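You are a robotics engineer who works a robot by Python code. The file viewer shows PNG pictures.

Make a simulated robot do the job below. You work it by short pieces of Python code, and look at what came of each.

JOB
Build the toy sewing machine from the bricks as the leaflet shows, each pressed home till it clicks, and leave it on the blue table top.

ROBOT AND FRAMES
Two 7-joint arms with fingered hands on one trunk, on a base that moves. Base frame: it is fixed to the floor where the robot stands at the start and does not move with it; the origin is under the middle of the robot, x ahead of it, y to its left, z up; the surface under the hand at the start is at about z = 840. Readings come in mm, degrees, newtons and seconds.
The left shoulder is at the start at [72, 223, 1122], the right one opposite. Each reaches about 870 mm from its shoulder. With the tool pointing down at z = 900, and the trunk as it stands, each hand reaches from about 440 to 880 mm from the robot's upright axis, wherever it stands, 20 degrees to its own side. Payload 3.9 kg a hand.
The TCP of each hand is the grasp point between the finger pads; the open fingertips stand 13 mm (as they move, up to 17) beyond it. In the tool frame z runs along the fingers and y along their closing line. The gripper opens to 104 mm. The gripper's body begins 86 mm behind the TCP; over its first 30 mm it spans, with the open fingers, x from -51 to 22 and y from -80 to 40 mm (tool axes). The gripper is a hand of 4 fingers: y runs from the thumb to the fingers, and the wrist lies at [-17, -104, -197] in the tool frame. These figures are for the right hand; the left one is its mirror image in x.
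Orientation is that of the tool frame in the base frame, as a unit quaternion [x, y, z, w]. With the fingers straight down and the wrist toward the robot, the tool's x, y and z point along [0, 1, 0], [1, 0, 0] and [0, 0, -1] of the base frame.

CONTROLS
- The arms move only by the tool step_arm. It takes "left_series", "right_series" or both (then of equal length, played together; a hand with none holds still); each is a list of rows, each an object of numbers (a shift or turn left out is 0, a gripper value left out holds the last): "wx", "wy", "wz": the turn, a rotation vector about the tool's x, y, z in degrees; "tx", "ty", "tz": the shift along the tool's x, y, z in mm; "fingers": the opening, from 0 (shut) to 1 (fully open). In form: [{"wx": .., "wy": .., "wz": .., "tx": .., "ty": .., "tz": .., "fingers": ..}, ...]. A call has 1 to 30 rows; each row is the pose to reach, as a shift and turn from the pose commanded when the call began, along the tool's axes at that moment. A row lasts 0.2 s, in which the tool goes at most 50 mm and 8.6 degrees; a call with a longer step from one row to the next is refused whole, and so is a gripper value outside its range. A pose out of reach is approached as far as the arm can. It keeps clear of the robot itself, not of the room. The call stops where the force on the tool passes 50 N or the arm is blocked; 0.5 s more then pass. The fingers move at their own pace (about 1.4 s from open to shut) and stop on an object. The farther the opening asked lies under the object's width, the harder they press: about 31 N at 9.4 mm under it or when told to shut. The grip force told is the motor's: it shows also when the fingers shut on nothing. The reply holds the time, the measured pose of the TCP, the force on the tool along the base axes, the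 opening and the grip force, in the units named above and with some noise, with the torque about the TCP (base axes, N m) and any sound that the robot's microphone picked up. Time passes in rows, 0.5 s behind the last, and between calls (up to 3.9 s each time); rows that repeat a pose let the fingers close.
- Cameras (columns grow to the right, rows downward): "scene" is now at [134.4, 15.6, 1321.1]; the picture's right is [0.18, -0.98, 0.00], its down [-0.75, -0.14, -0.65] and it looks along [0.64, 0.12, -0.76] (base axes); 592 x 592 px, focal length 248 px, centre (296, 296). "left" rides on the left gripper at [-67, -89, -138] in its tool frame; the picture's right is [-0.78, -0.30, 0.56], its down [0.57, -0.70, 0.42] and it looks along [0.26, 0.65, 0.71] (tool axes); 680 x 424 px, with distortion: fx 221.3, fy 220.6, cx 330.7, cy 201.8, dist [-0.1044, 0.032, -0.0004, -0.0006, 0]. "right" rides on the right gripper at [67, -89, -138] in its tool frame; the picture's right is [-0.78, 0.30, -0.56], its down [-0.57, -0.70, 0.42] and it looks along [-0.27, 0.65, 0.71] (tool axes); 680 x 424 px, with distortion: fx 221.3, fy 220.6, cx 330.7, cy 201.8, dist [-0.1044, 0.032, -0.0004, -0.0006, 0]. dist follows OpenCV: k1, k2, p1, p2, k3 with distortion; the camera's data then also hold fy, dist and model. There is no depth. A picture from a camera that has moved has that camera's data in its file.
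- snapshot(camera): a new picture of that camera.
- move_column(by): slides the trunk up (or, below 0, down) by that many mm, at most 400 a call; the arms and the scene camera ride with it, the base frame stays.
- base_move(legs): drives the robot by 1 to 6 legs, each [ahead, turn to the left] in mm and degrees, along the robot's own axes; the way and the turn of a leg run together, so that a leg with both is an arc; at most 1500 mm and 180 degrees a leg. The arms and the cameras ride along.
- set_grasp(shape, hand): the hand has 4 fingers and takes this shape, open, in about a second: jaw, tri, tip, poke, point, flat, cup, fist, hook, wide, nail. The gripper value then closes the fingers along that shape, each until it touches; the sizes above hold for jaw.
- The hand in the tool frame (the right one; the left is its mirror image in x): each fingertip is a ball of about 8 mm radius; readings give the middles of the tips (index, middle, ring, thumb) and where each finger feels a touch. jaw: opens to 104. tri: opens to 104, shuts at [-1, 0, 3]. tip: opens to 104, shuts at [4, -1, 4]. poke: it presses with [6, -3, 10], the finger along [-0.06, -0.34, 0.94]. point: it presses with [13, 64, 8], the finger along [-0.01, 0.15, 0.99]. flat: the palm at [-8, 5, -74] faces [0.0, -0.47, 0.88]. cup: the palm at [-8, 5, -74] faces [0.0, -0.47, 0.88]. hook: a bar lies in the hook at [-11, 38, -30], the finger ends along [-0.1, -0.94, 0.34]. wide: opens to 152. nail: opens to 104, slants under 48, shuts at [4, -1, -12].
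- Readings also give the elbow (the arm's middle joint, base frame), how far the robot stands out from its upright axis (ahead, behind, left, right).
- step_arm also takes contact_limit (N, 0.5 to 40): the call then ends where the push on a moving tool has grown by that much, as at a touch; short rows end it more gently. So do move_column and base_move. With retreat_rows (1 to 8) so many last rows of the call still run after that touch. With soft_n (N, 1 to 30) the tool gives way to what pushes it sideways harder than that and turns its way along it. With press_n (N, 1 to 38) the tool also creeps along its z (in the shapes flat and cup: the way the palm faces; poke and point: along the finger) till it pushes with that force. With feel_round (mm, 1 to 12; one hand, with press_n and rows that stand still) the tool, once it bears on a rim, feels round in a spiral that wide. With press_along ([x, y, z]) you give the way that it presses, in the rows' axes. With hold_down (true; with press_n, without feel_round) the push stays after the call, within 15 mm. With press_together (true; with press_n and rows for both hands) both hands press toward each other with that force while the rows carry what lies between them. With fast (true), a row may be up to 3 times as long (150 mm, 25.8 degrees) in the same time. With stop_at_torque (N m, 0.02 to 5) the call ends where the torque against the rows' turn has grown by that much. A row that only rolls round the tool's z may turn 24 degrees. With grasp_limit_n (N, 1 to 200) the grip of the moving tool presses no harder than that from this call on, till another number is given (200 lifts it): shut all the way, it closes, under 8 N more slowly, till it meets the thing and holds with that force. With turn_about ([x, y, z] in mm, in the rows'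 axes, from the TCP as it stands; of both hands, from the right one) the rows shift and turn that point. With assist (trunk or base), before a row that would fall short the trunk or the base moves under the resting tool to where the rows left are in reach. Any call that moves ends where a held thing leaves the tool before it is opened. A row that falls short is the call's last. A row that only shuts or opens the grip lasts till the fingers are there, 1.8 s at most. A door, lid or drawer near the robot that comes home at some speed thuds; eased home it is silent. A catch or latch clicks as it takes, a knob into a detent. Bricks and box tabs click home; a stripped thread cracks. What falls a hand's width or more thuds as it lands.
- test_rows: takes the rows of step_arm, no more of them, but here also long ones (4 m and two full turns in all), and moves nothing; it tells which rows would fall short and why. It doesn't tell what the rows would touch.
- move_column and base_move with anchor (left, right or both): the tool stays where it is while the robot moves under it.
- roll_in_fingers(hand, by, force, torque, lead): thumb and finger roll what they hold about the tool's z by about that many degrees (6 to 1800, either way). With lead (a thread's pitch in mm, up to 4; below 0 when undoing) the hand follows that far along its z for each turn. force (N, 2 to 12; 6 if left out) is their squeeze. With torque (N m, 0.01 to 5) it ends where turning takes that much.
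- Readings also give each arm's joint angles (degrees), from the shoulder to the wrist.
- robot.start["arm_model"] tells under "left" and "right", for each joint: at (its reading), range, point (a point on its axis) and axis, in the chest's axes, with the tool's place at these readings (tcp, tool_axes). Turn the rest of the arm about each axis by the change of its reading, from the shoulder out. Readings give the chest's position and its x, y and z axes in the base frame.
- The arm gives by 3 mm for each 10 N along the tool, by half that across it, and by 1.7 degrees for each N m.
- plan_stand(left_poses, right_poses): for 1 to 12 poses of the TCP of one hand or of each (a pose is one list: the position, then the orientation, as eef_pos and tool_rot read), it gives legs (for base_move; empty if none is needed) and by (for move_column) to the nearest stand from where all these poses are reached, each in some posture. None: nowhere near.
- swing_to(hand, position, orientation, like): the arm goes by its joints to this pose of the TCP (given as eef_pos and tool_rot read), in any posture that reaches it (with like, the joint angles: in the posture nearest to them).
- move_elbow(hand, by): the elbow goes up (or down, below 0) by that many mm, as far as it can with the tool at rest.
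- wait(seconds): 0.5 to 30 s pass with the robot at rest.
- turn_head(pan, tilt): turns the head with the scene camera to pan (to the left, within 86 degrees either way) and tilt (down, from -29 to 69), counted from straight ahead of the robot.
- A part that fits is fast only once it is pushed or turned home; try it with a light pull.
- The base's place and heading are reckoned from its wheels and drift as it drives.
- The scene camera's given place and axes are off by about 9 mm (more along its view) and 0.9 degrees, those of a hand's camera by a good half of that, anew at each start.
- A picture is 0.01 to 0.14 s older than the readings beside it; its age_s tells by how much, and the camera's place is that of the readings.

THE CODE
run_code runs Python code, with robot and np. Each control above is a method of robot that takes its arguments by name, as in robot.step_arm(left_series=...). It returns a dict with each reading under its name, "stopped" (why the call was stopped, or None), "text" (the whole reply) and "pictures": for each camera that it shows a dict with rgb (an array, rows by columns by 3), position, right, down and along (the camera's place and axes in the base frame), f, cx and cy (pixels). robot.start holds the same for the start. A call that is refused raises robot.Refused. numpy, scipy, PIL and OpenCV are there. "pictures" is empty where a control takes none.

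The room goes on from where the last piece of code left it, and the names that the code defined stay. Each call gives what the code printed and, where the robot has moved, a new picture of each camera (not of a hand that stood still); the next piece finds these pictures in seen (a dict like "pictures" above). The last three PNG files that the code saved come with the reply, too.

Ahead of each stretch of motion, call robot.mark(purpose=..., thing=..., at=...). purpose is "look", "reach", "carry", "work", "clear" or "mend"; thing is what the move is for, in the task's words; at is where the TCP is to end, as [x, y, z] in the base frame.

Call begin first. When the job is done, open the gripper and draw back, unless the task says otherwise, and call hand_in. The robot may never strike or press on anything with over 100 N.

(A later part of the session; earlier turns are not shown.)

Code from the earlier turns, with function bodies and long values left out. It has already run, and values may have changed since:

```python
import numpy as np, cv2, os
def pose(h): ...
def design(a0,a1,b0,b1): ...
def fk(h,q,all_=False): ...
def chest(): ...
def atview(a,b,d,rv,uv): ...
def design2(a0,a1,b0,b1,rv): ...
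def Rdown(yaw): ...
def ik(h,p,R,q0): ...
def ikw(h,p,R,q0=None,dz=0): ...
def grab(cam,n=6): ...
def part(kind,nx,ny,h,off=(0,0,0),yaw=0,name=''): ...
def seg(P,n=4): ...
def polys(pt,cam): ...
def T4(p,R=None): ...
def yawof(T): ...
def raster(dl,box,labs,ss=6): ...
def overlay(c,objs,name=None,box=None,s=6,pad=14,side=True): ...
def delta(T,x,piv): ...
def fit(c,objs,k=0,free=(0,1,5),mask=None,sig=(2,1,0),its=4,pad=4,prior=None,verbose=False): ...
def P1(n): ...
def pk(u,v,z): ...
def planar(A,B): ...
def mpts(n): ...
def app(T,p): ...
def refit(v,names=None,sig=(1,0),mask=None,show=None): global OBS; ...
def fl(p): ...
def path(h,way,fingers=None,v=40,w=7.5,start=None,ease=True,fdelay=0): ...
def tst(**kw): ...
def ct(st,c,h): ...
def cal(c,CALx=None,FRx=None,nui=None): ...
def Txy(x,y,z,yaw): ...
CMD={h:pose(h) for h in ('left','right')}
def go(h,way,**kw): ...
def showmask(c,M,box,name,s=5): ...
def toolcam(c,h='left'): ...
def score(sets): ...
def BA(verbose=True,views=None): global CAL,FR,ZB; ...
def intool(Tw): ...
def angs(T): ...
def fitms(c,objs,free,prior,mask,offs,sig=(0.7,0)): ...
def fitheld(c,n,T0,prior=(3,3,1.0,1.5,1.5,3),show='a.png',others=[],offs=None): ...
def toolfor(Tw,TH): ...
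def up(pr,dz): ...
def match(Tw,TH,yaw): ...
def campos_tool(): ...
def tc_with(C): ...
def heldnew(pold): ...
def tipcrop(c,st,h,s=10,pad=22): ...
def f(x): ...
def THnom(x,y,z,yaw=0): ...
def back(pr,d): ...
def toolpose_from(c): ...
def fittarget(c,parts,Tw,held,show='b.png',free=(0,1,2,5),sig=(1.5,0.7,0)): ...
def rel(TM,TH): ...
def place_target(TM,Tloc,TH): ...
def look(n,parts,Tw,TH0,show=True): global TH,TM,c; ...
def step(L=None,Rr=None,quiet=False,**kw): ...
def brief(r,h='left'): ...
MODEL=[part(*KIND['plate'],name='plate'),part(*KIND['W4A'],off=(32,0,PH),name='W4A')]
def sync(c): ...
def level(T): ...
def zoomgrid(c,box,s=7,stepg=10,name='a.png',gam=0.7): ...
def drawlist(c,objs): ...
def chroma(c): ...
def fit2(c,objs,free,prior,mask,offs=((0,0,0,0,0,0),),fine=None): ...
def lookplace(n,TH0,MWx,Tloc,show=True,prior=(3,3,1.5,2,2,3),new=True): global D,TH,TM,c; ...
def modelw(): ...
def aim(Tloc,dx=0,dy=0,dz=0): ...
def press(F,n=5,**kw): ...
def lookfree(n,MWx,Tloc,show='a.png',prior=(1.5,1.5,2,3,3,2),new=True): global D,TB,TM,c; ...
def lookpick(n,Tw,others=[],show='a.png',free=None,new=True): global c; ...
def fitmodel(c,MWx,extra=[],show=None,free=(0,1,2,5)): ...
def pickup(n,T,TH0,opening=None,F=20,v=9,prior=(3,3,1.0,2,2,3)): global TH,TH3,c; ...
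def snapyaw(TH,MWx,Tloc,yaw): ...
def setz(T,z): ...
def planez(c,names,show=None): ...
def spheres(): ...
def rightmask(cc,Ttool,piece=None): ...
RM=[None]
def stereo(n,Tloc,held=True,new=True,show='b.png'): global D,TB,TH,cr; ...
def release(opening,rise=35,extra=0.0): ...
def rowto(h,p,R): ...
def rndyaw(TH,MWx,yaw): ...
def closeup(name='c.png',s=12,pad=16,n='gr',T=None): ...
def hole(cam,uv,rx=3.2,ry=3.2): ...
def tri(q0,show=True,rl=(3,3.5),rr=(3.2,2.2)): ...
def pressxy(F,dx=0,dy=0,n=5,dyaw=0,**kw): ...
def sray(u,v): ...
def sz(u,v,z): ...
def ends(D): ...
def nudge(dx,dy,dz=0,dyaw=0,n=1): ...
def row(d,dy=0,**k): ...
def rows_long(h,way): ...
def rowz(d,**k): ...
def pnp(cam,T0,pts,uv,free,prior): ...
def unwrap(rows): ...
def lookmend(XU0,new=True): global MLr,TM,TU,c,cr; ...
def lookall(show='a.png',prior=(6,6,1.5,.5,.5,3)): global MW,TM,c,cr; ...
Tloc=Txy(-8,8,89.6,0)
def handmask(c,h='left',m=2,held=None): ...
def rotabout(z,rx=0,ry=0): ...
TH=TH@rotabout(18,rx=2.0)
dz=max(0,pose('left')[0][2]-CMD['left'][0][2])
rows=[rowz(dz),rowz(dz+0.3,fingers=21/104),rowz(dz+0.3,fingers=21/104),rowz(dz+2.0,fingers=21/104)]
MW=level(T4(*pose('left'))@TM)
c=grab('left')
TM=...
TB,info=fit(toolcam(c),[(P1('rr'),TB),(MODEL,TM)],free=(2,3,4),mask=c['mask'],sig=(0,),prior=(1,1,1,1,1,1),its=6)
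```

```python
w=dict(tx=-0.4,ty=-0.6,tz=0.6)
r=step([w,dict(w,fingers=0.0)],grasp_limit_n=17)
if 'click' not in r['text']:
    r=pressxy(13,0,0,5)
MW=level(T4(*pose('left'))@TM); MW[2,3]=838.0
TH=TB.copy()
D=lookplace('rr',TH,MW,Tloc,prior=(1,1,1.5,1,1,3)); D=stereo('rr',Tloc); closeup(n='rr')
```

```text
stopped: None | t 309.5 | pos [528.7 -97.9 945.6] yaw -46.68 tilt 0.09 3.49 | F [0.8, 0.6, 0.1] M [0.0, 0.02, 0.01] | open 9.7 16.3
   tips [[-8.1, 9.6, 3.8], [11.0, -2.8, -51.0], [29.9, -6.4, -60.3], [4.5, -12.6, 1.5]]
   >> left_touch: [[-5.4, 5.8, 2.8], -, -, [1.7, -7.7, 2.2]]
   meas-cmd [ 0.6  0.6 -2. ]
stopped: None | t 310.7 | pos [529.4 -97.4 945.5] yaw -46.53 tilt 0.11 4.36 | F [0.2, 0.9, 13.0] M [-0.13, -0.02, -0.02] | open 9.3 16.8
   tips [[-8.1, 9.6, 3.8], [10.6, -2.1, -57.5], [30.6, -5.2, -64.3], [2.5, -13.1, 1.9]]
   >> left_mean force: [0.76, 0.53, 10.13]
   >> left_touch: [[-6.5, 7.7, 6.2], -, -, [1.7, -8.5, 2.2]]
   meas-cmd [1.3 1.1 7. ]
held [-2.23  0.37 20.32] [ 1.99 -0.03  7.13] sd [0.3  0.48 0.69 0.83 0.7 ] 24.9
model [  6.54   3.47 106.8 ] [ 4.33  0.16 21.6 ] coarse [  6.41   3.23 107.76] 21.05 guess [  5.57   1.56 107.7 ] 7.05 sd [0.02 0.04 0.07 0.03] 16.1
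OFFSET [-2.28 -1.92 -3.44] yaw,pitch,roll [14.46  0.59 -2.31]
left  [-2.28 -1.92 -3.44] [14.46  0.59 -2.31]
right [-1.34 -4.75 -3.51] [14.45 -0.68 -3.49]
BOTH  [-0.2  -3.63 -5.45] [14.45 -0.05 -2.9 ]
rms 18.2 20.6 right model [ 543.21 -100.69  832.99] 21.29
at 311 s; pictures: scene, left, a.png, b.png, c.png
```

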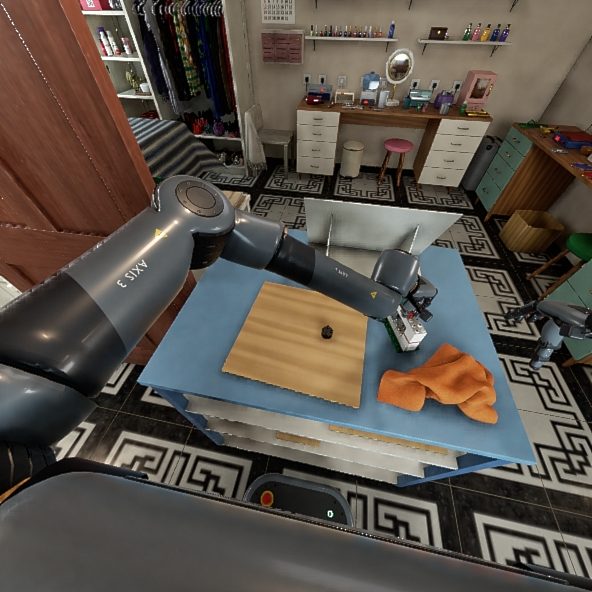

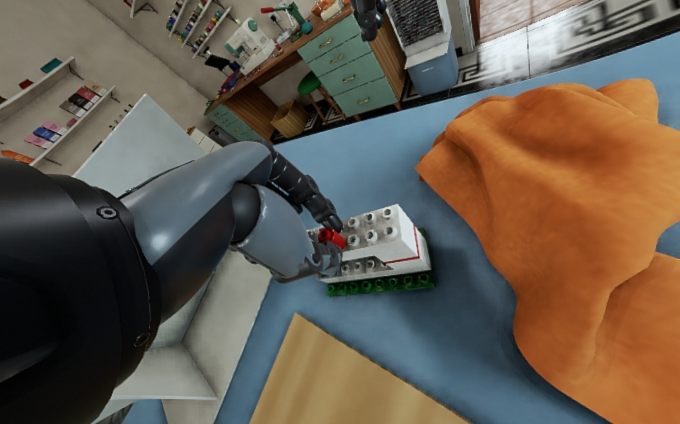

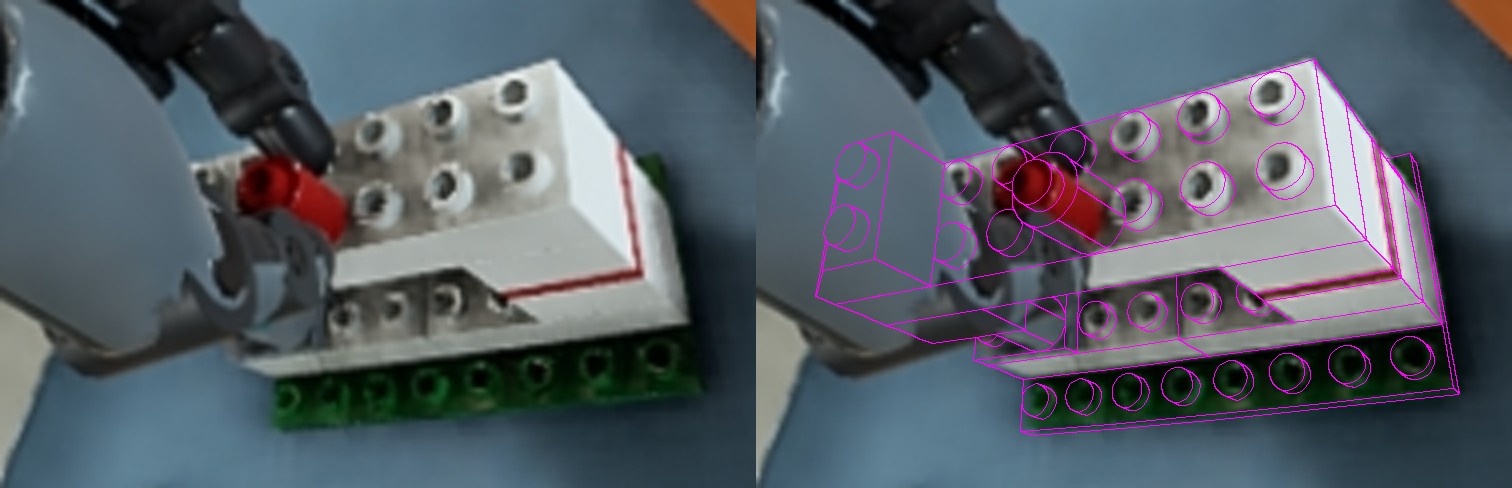

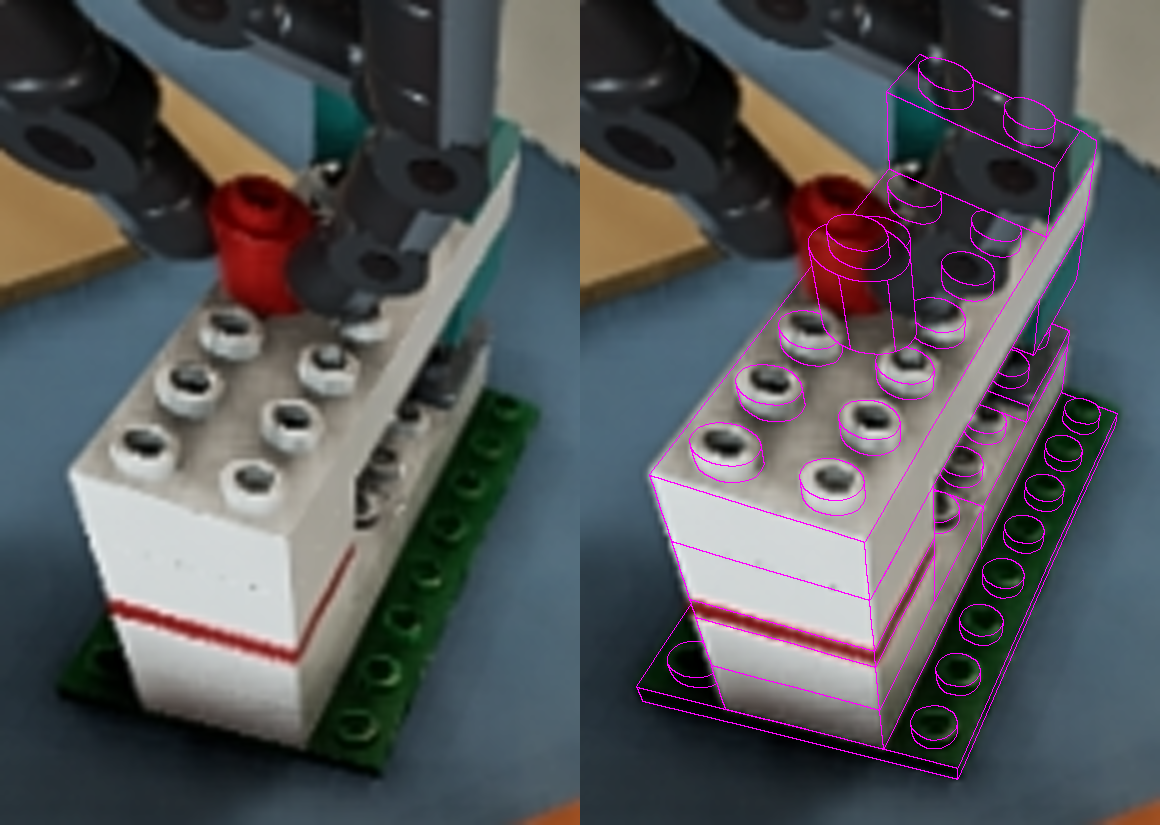

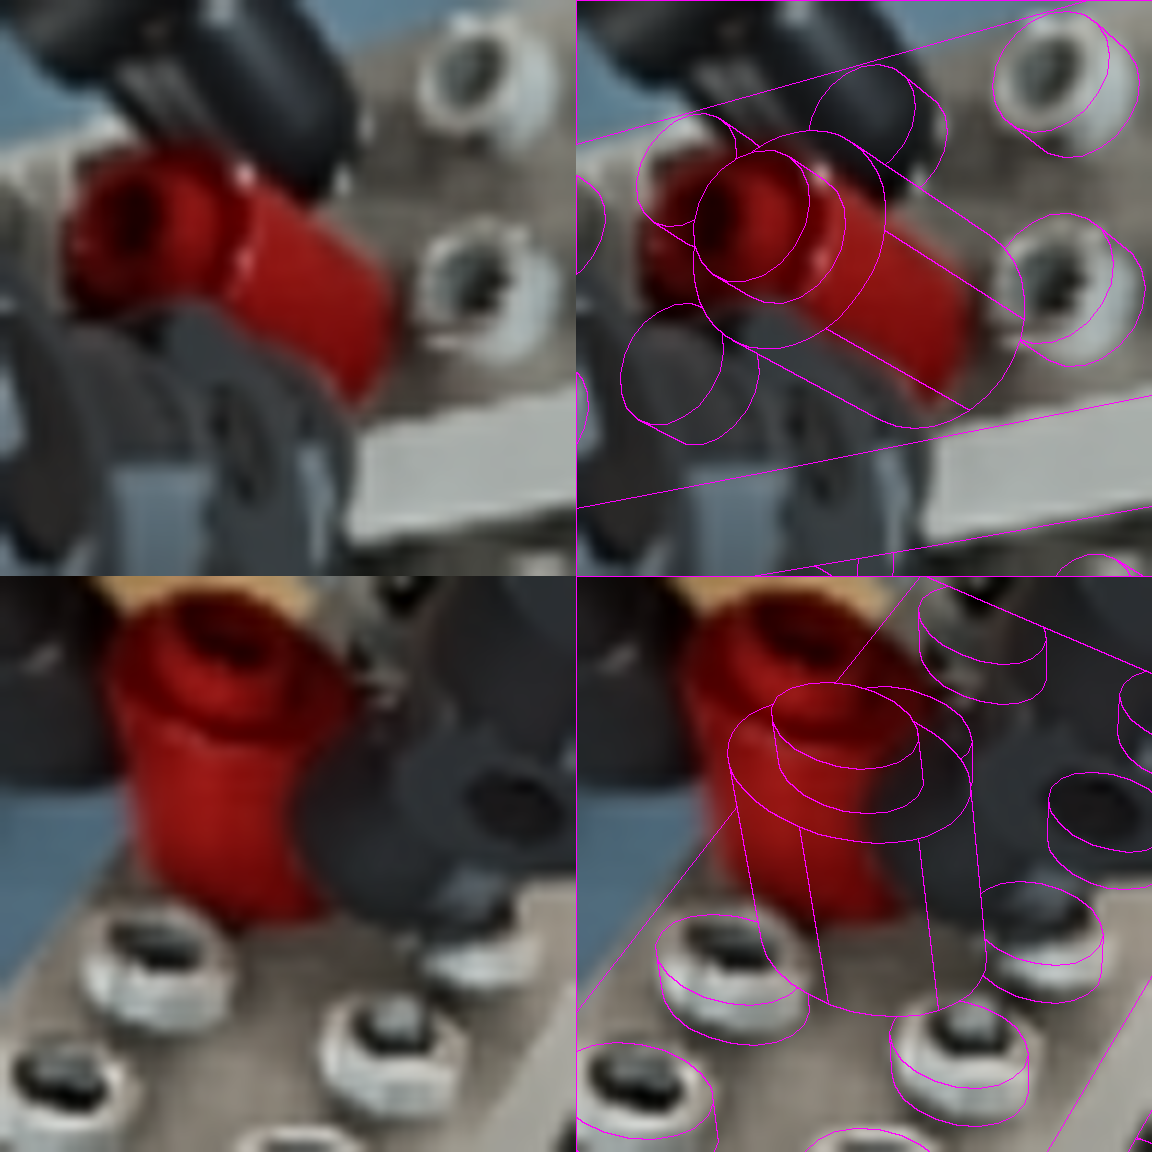

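```python
MW=level(T4(*pose('left'))@TM); MW[2,3]=838.0
print(MW[:3,3],yawof(MW))
TH=TM@Tloc@Txy(0,0,0.4,0); RM[0]=None
M0=MW.copy();M0[2,3]=837.8; RM[0]=M0
D=lookplace('rr',TH,MW,Tloc,prior=(.4,.4,1.5,1,1,3)); D=stereo('rr',Tloc); closeup(n='rr')
```

```text
[ 542.3 -101.2  838. ] 21.90204567981241
held [ 1.   -0.37 16.82] [ 4.21  0.82 21.58] sd [0.24 0.28 0.45 0.84 0.69] 16.7
model [  5.3    3.5  107.63] [ 4.24 -0.92 21.84] coarse [  5.3    4.49 109.02] 22.48 guess [  6.85   2.07 107.75] 21.46 sd [0.02 0.03 0.06 0.03] 15.0
OFFSET [-0.11  0.25  0.65] yaw,pitch,roll [ 0.32 -1.7   0.29]
left  [-0.11  0.25  0.65] [ 0.32 -1.7   0.29]
right [ 2.08  0.76 -1.07] [ 0.32 -1.36  0.56]
BOTH  [0.41 0.05 0.31] [ 0.32 -1.53  0.43]
rms 16.5 11.9 right model [ 542.05 -102.05  837.06] 21.28
at 311 s; pictures: a.png, b.png, c.png
```

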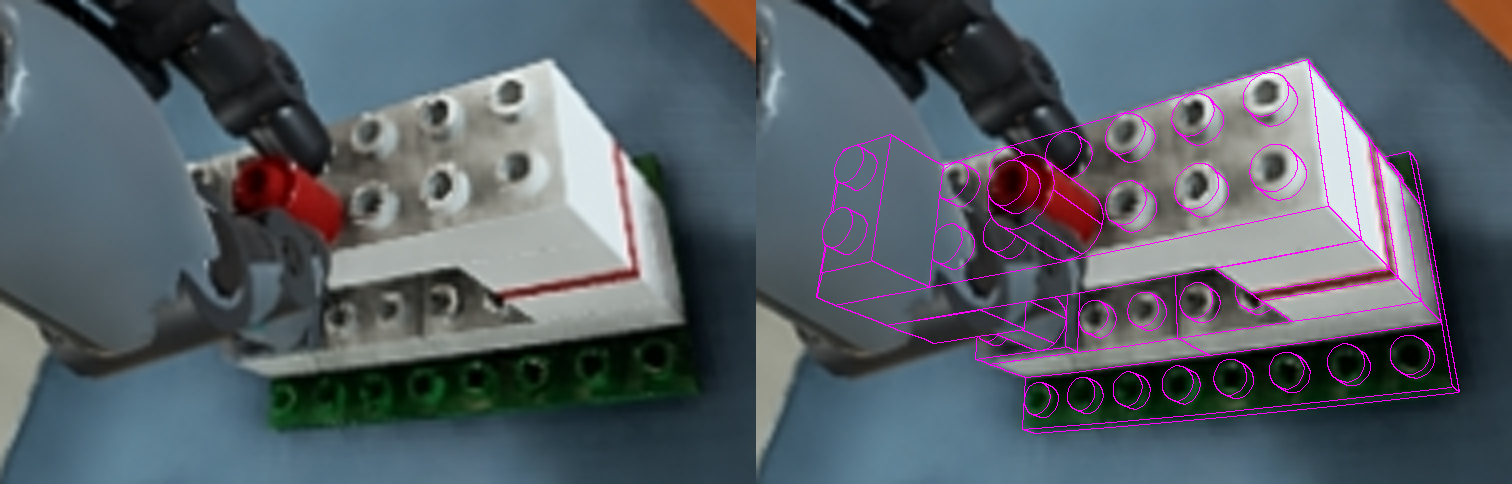

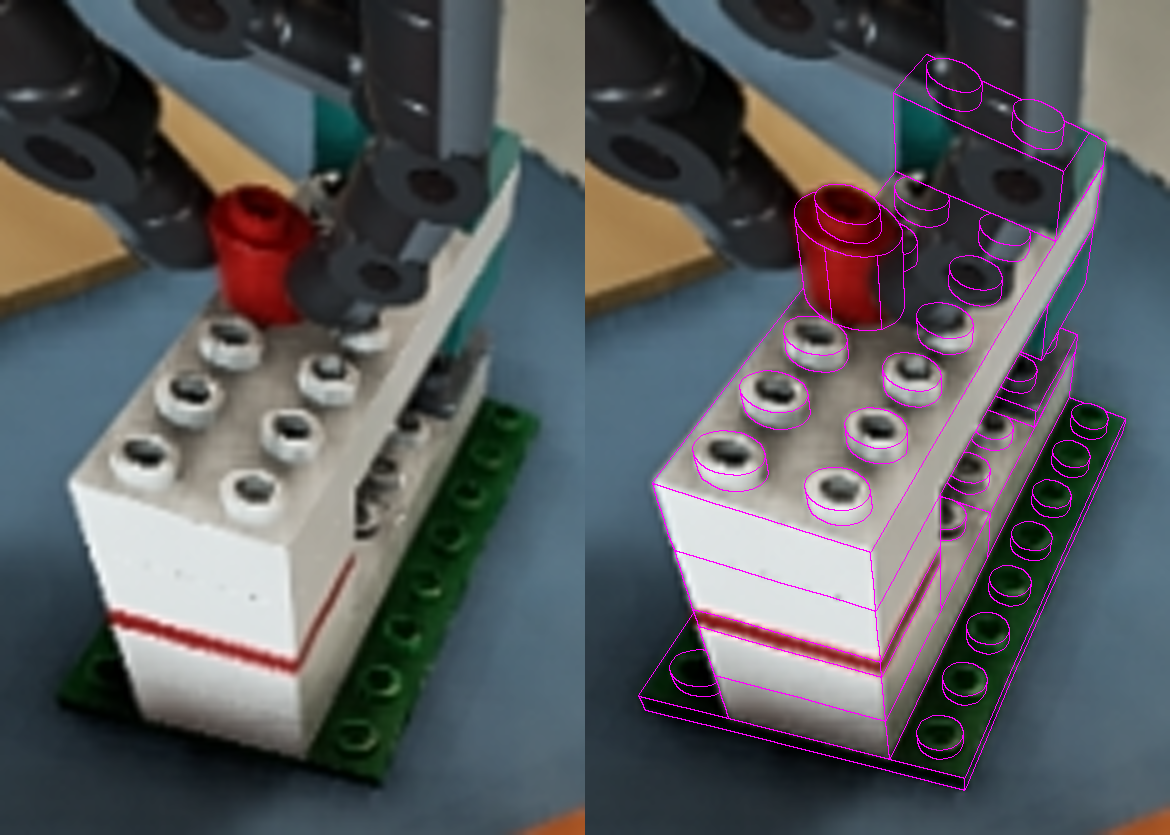

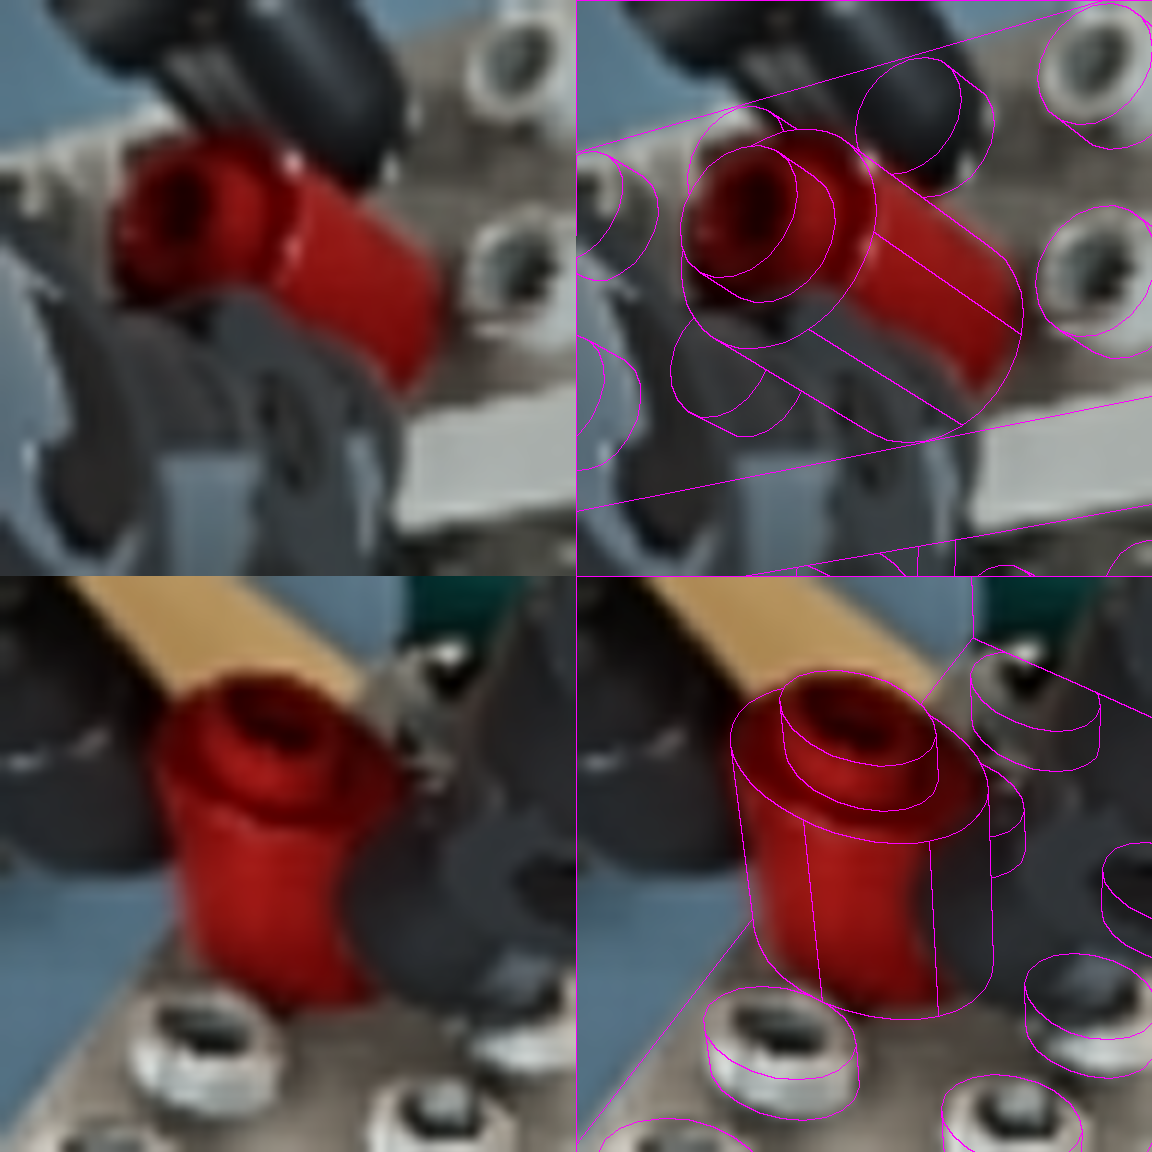

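```python
robot.mark(purpose='mend',thing='red round 1x1 brick',at=[530.5,-96.5,948.3])
r=pressxy(3,0,0,3,grasp_limit_n=9)
dz=max(0,pose('left')[0][2]-CMD['left'][0][2])
w=rowz(dz+2.3,fingers=19/104); w['tx']+=2.3
rows=[rowz(dz),rowz(dz+0.3,fingers=19/104),w,w]
r=step(rows)
def lookloose(n,Tloc,z0=0.5):
    global c,TM,TB,MW
    c=grab('left'); c['mask']=handmask(c); sync(c); Ti=np.linalg.inv(T4(*CMD['left']))
    TM,i=fit2(toolcam(c),[(MODEL,Ti@MW),(P1(n),Ti@MW@Tloc)],(0,1,2,5),(5,5,2.5,.5,.5,2.5),c['mask'])
    TB=TM@Tloc@Txy(0,0,z0,0)
    TB,info=fit(toolcam(c),[(P1(n),TB),(MODEL,TM)],free=(2,3,4),mask=c['mask'],sig=(0,),prior=(1,1,1,1,1,1),its=6)
    print('TM',TM[:3,3],angs(TM),'TCP in model',np.linalg.inv(TM)[:3,3],'brick',TB[:3,3],angs(TB))
    MW=modelw();print(MW[:3,3],yawof(MW));MW[2,3]=838.0
lookloose('rr',Tloc)
D=stereo('rr',Tloc,held=False); closeup(n='rr',T=TB)
```

```text
stopped: None | t 311.6 | pos [529.6 -97.  945.9] yaw -46.89 tilt 0.08 3.85 | F [0.8, 0.5, 4.5] M [-0.02, 0.0, -0.06] | open 9.9 9.7
   tips [[-8.1, 9.6, 3.8], [10.6, -2.1, -57.5], [30.5, -4.5, -63.8], [0.9, -13.6, 2.1]]
   >> left_mean force: [1.5, 0.65, 7.44]
   >> left_touch: [[-6.2, 6.7, 5.2], -, -, [0.4, -7.9, 3.0]]
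   meas-cmd [1.5 1.5 2.4]
stopped: None | t 313.6 | pos [531.1 -96.7 947.5] yaw -46.78 tilt 0.10 3.49 | F [-0.7, -0.4, 0.2] M [-0.02, -0.01, 0.0] | open 17.5 0.0
   tips [[-8.1, 16.2, 4.7], [10.9, -3.1, -47.9], [30.2, -7.1, -56.1], [-0.3, -18.0, 2.9]]
   meas-cmd [ 1.3  0.2 -0.7]
TM [  1.5   3.4 109.8] [ 3.4 -0.8 20.6] TCP in model [ -5.3   8.8 109.4] brick [-2.8 -1.4 19.7] [ 3.8 -0.4 20.5]
[ 539.7 -103.1  838.3] 22.64435387287342
left  [0.06 0.06 0.1 ] [ 0.03 -0.31  0.48]
right [ 2.2   1.03 -1.71] [ 0.08 -3.05  0.05]
BOTH  [0.24 0.23 0.1 ] [ 0.05 -1.68  0.27]
rms 15.1 14.2 right model [ 541.27 -102.43  836.59] 22.28
at 314 s; pictures: scene, left, b.png, c.png
```

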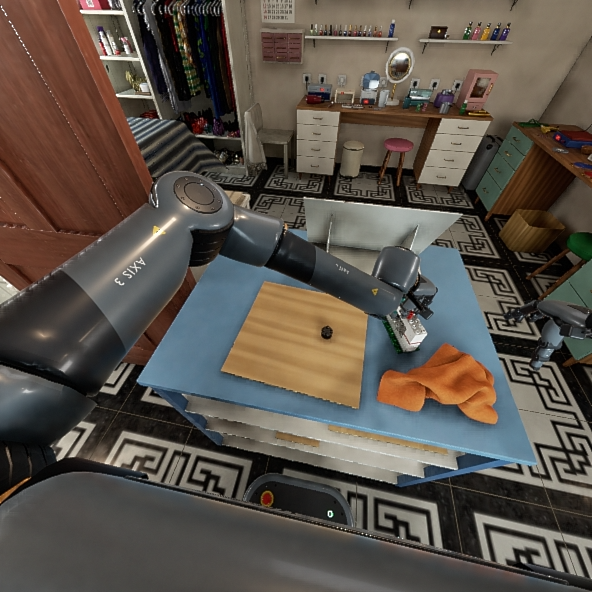

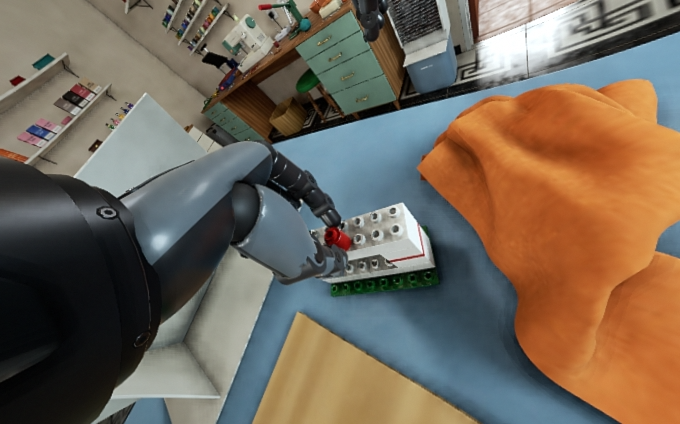

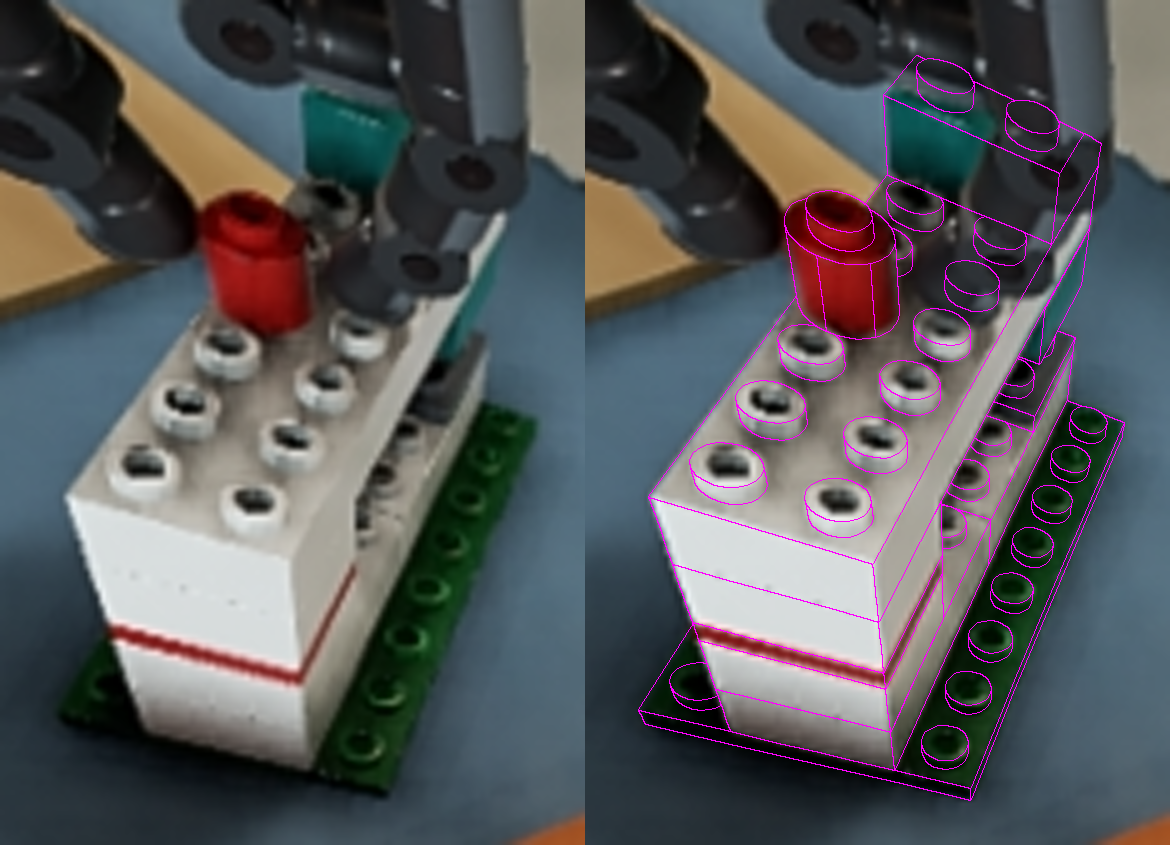

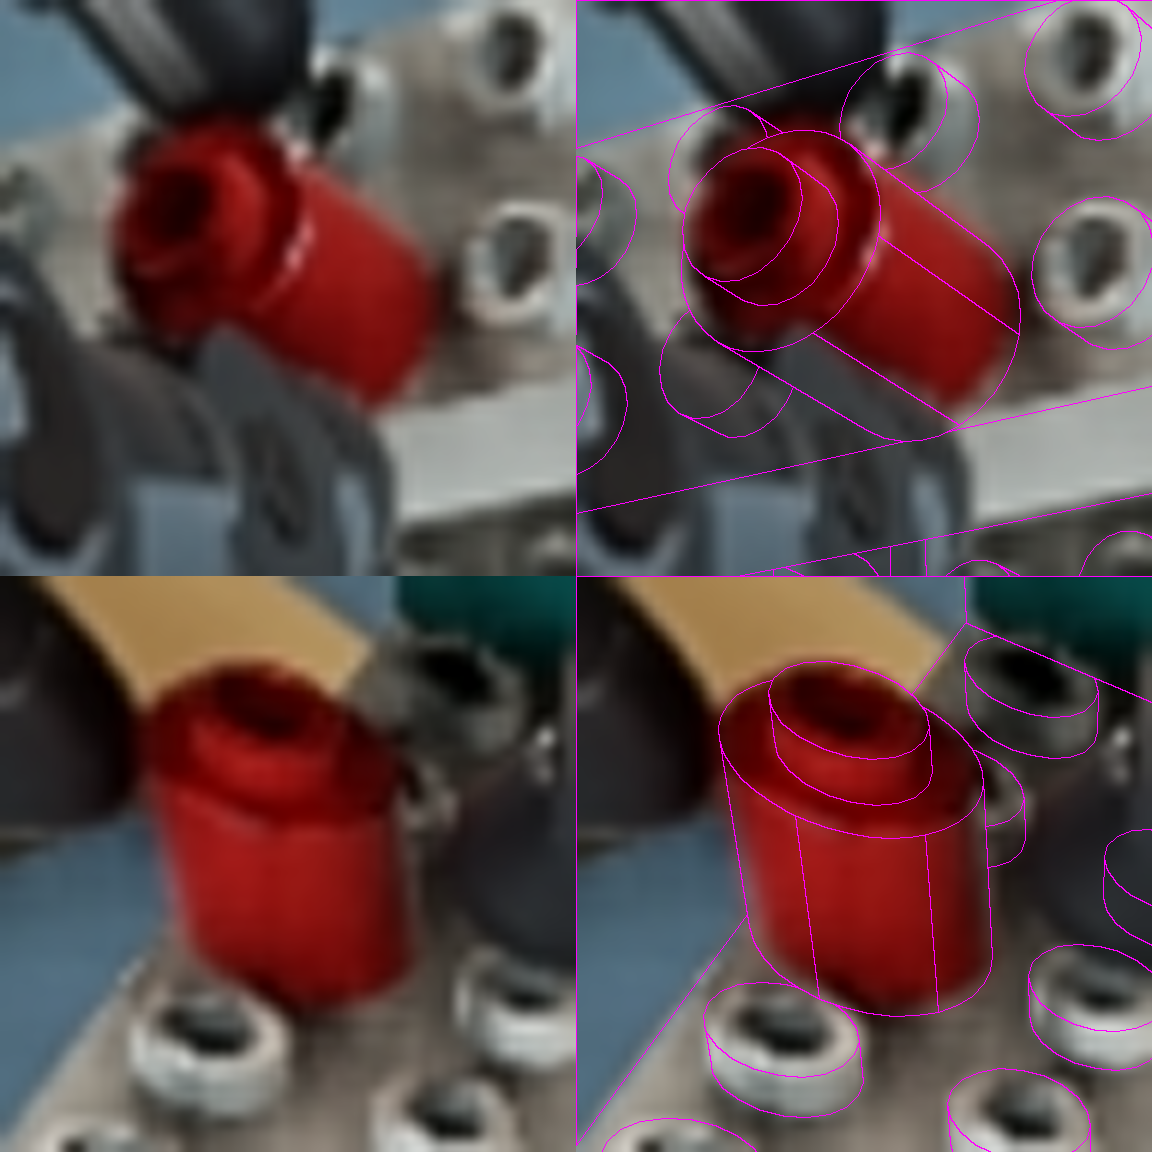

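```python
w=rowz(0.5); w['ty']-=0.4
r=step([dict(w,fingers=0.0)],grasp_limit_n=10)
lookloose('rr',Tloc,0.2)
D=stereo('rr',Tloc,held=False); closeup(n='rr',T=TB)
```

```text
stopped: None | t 314.9 | pos [531.8 -96.3 949.8] yaw -46.78 tilt 0.10 3.49 | F [-0.7, 0.0, 0.3] M [0.0, -0.02, 0.0] | open 13.6 9.2
   tips [[-7.8, 11.6, 3.9], [10.7, -2.8, -51.3], [29.8, -7.1, -59.3], [0.6, -13.6, 1.6]]
   >> left_touch: [[-7.2, 6.8, 2.5], -, -, [-1.1, -7.3, 2.9]]
   meas-cmd [0.6 0.4 1.6]
TM [  2.    2.1 105.7] [ 3.5 -0.6 25.5] TCP in model [ -5.2   7.1 105.4] brick [-2.1 -3.  17.2] [ 3.6 -0.8 25.5]
[ 538.3 -101.2  843.9] 17.737822982892727
left  [ 0.01 -0.1  -1.55] [-0.01  0.19  0.01]
right [2.25 1.02 0.08] [ 0.14 -3.57  0.7 ]
BOTH  [0.3  0.56 0.26] [ 0.07 -1.69  0.35]
rms 16.7 15.4 right model [541.14 -99.13 834.32] 16.74
at 315 s; pictures: scene, left, b.png, c.png
```

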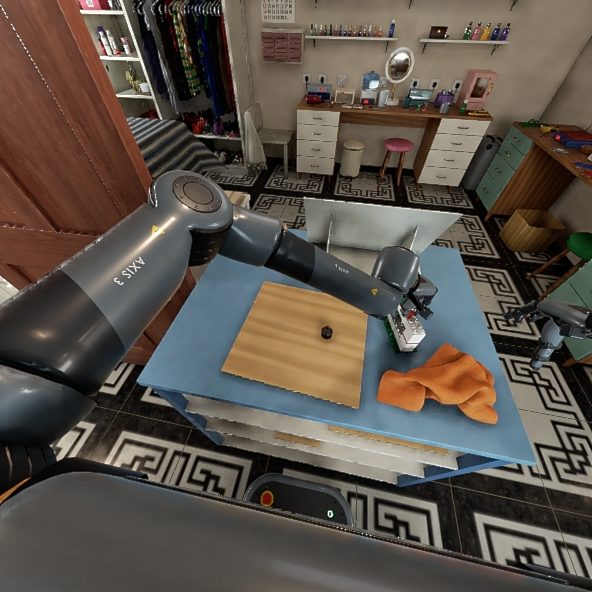

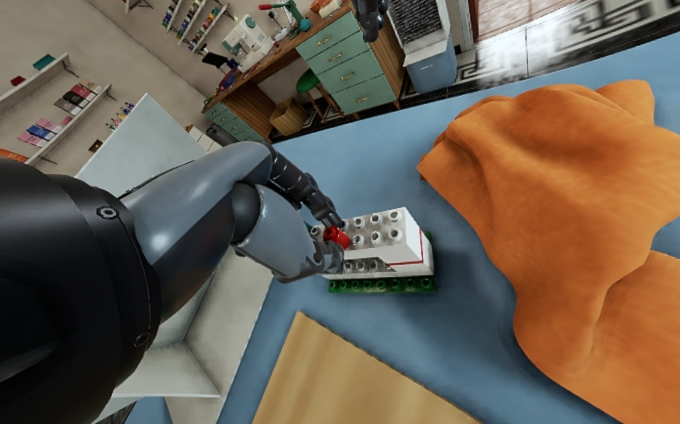

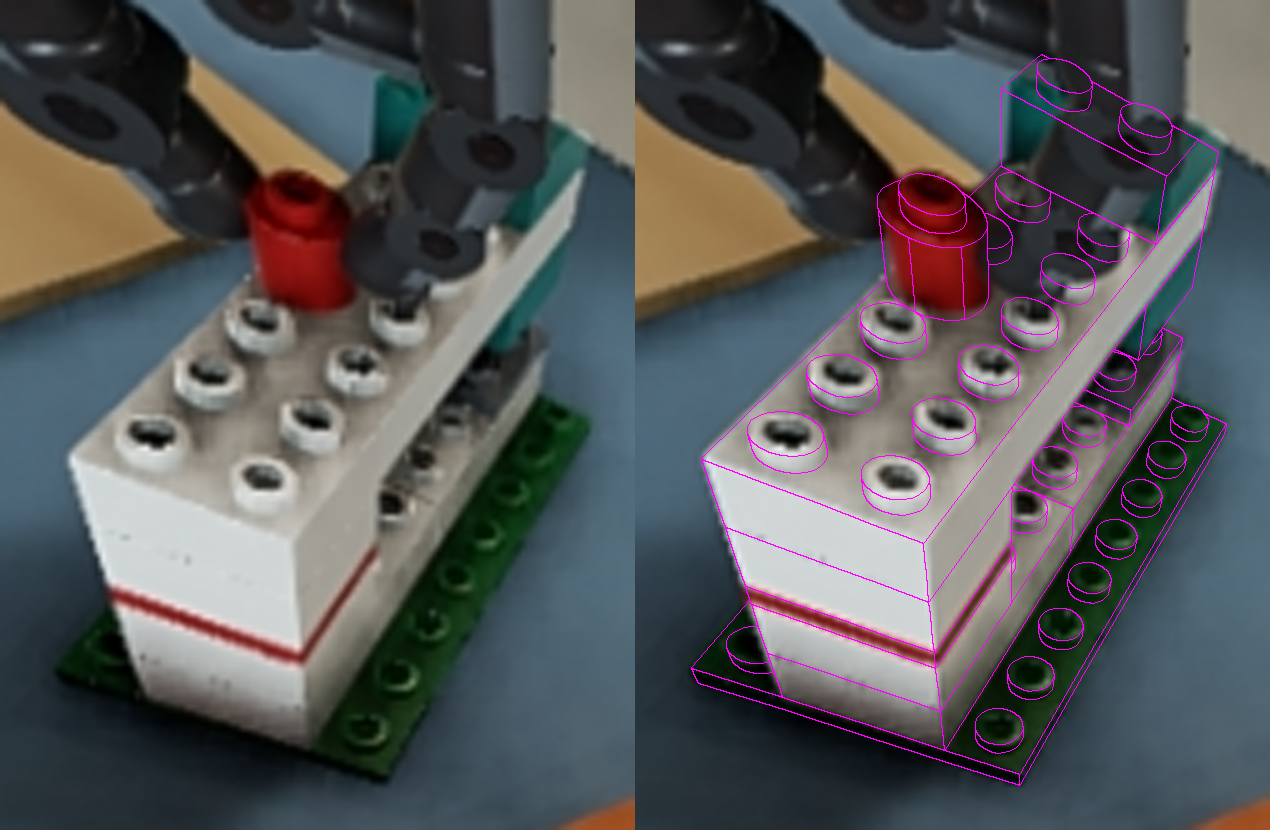

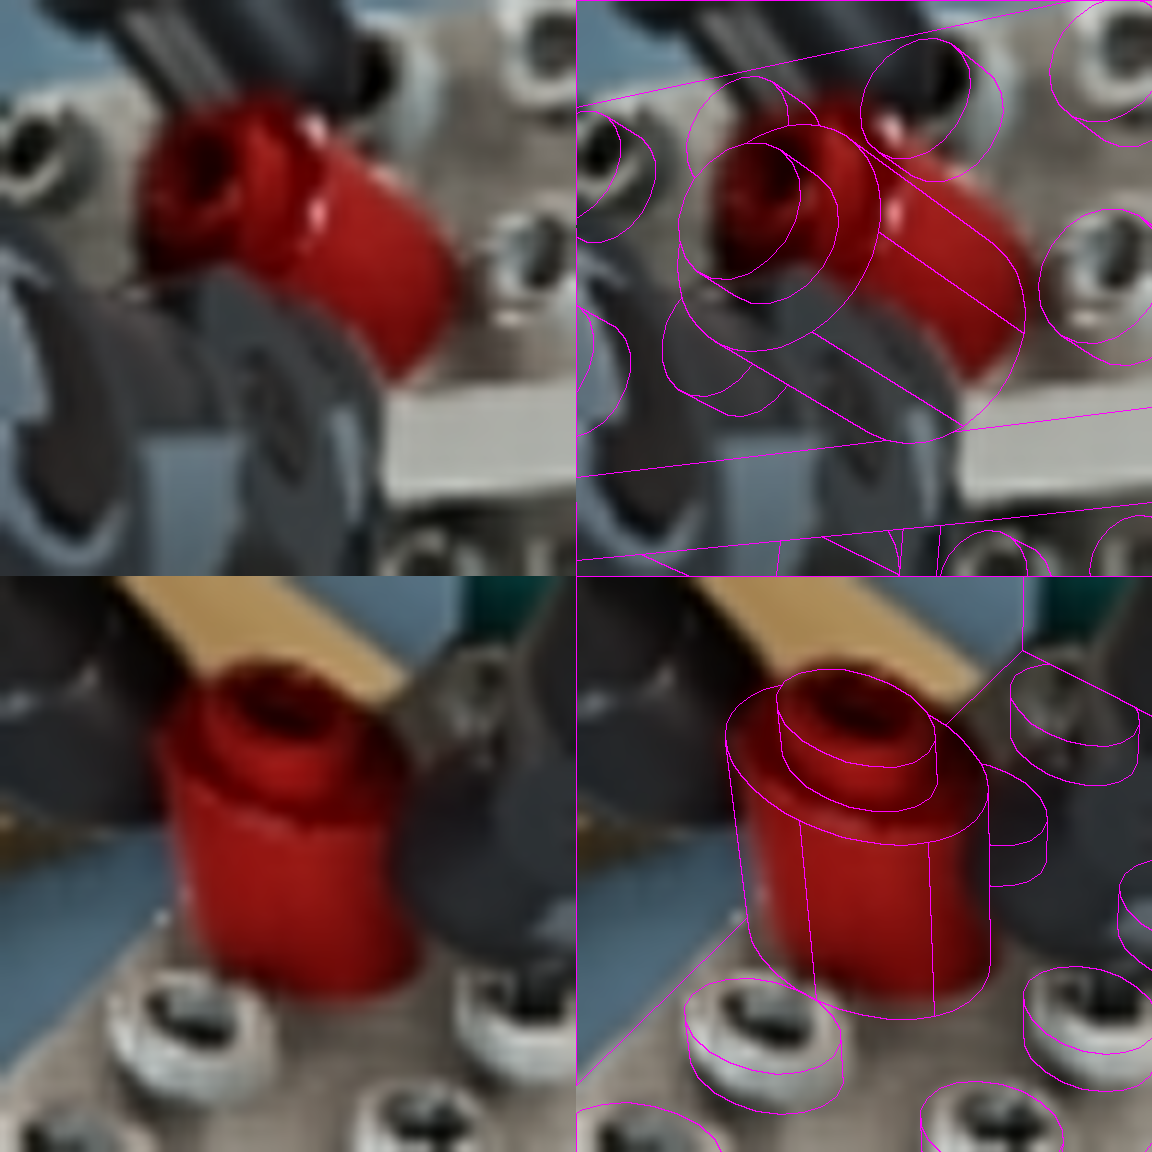

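```python
def fitmodel(cam,L0,mask,free=(0,1,2,5),prior=(4,4,1.0,.5,.5,2),extra=[]):
    offs=[(a,b,0,0,0,y) for a in(-2,0,2) for b in (-2,0,2) for y in (0,)]
    return fitms(cam,[(MODEL,L0)]+extra,free,prior,mask,offs,sig=(1,0))
MW=Txy(541.5,-101.5,838.0,17.3); Ti=np.linalg.inv(T4(*CMD['left']))
c=grab('left'); c['mask']=handmask(c,held=(P1('rr'),Ti@MW@Tloc))
TM,i=fitmodel(toolcam(c),Ti@MW,c['mask'])
print(TM[:3,3],angs(TM),np.linalg.inv(TM)[:3,3],i['rms']); MW=modelw(); print(MW[:3,3],yawof(MW))
TM6,i=fit(toolcam(c),[(MODEL,TM)],free=range(6),mask=c['mask'],sig=(0,),prior=(2,2,2,1.5,1.5,1),its=6); print(TM6[:3,3],angs(TM6),i['rms'])
overlay(toolcam(c),[(MODEL,TM),(P1('rr'),TM@Tloc)],'a.png',s=7)
MW[2,3]=838.0; RM[0]=MW.copy(); TH=TM@Tloc@Txy(0,0,0.2,0)
D=stereo('rr',Tloc); closeup(n='rr')
```

```text
[  1.7   1.9 105.4] [ 3.4 -0.9 25.4] [ -5.3   6.7 105.1] 24.435644756117043
[ 537.8 -101.2  844.2] 17.7971429200716
[  2.4   1.4 107.5] [ 5.4 -0.4 26.2] 19.961464226743093
left  [-0.   0.   0.2] [-0.  0. -0.]
right [1.79 0.21 1.22] [ 0.13 -2.79 -1.06]
BOTH  [0.4  0.14 1.29] [ 0.06 -1.39 -0.53]
rms 17.9 16.8 right model [541.6  -98.73 832.93] 16.71
at 315 s; pictures: a.png, b.png, c.png
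```

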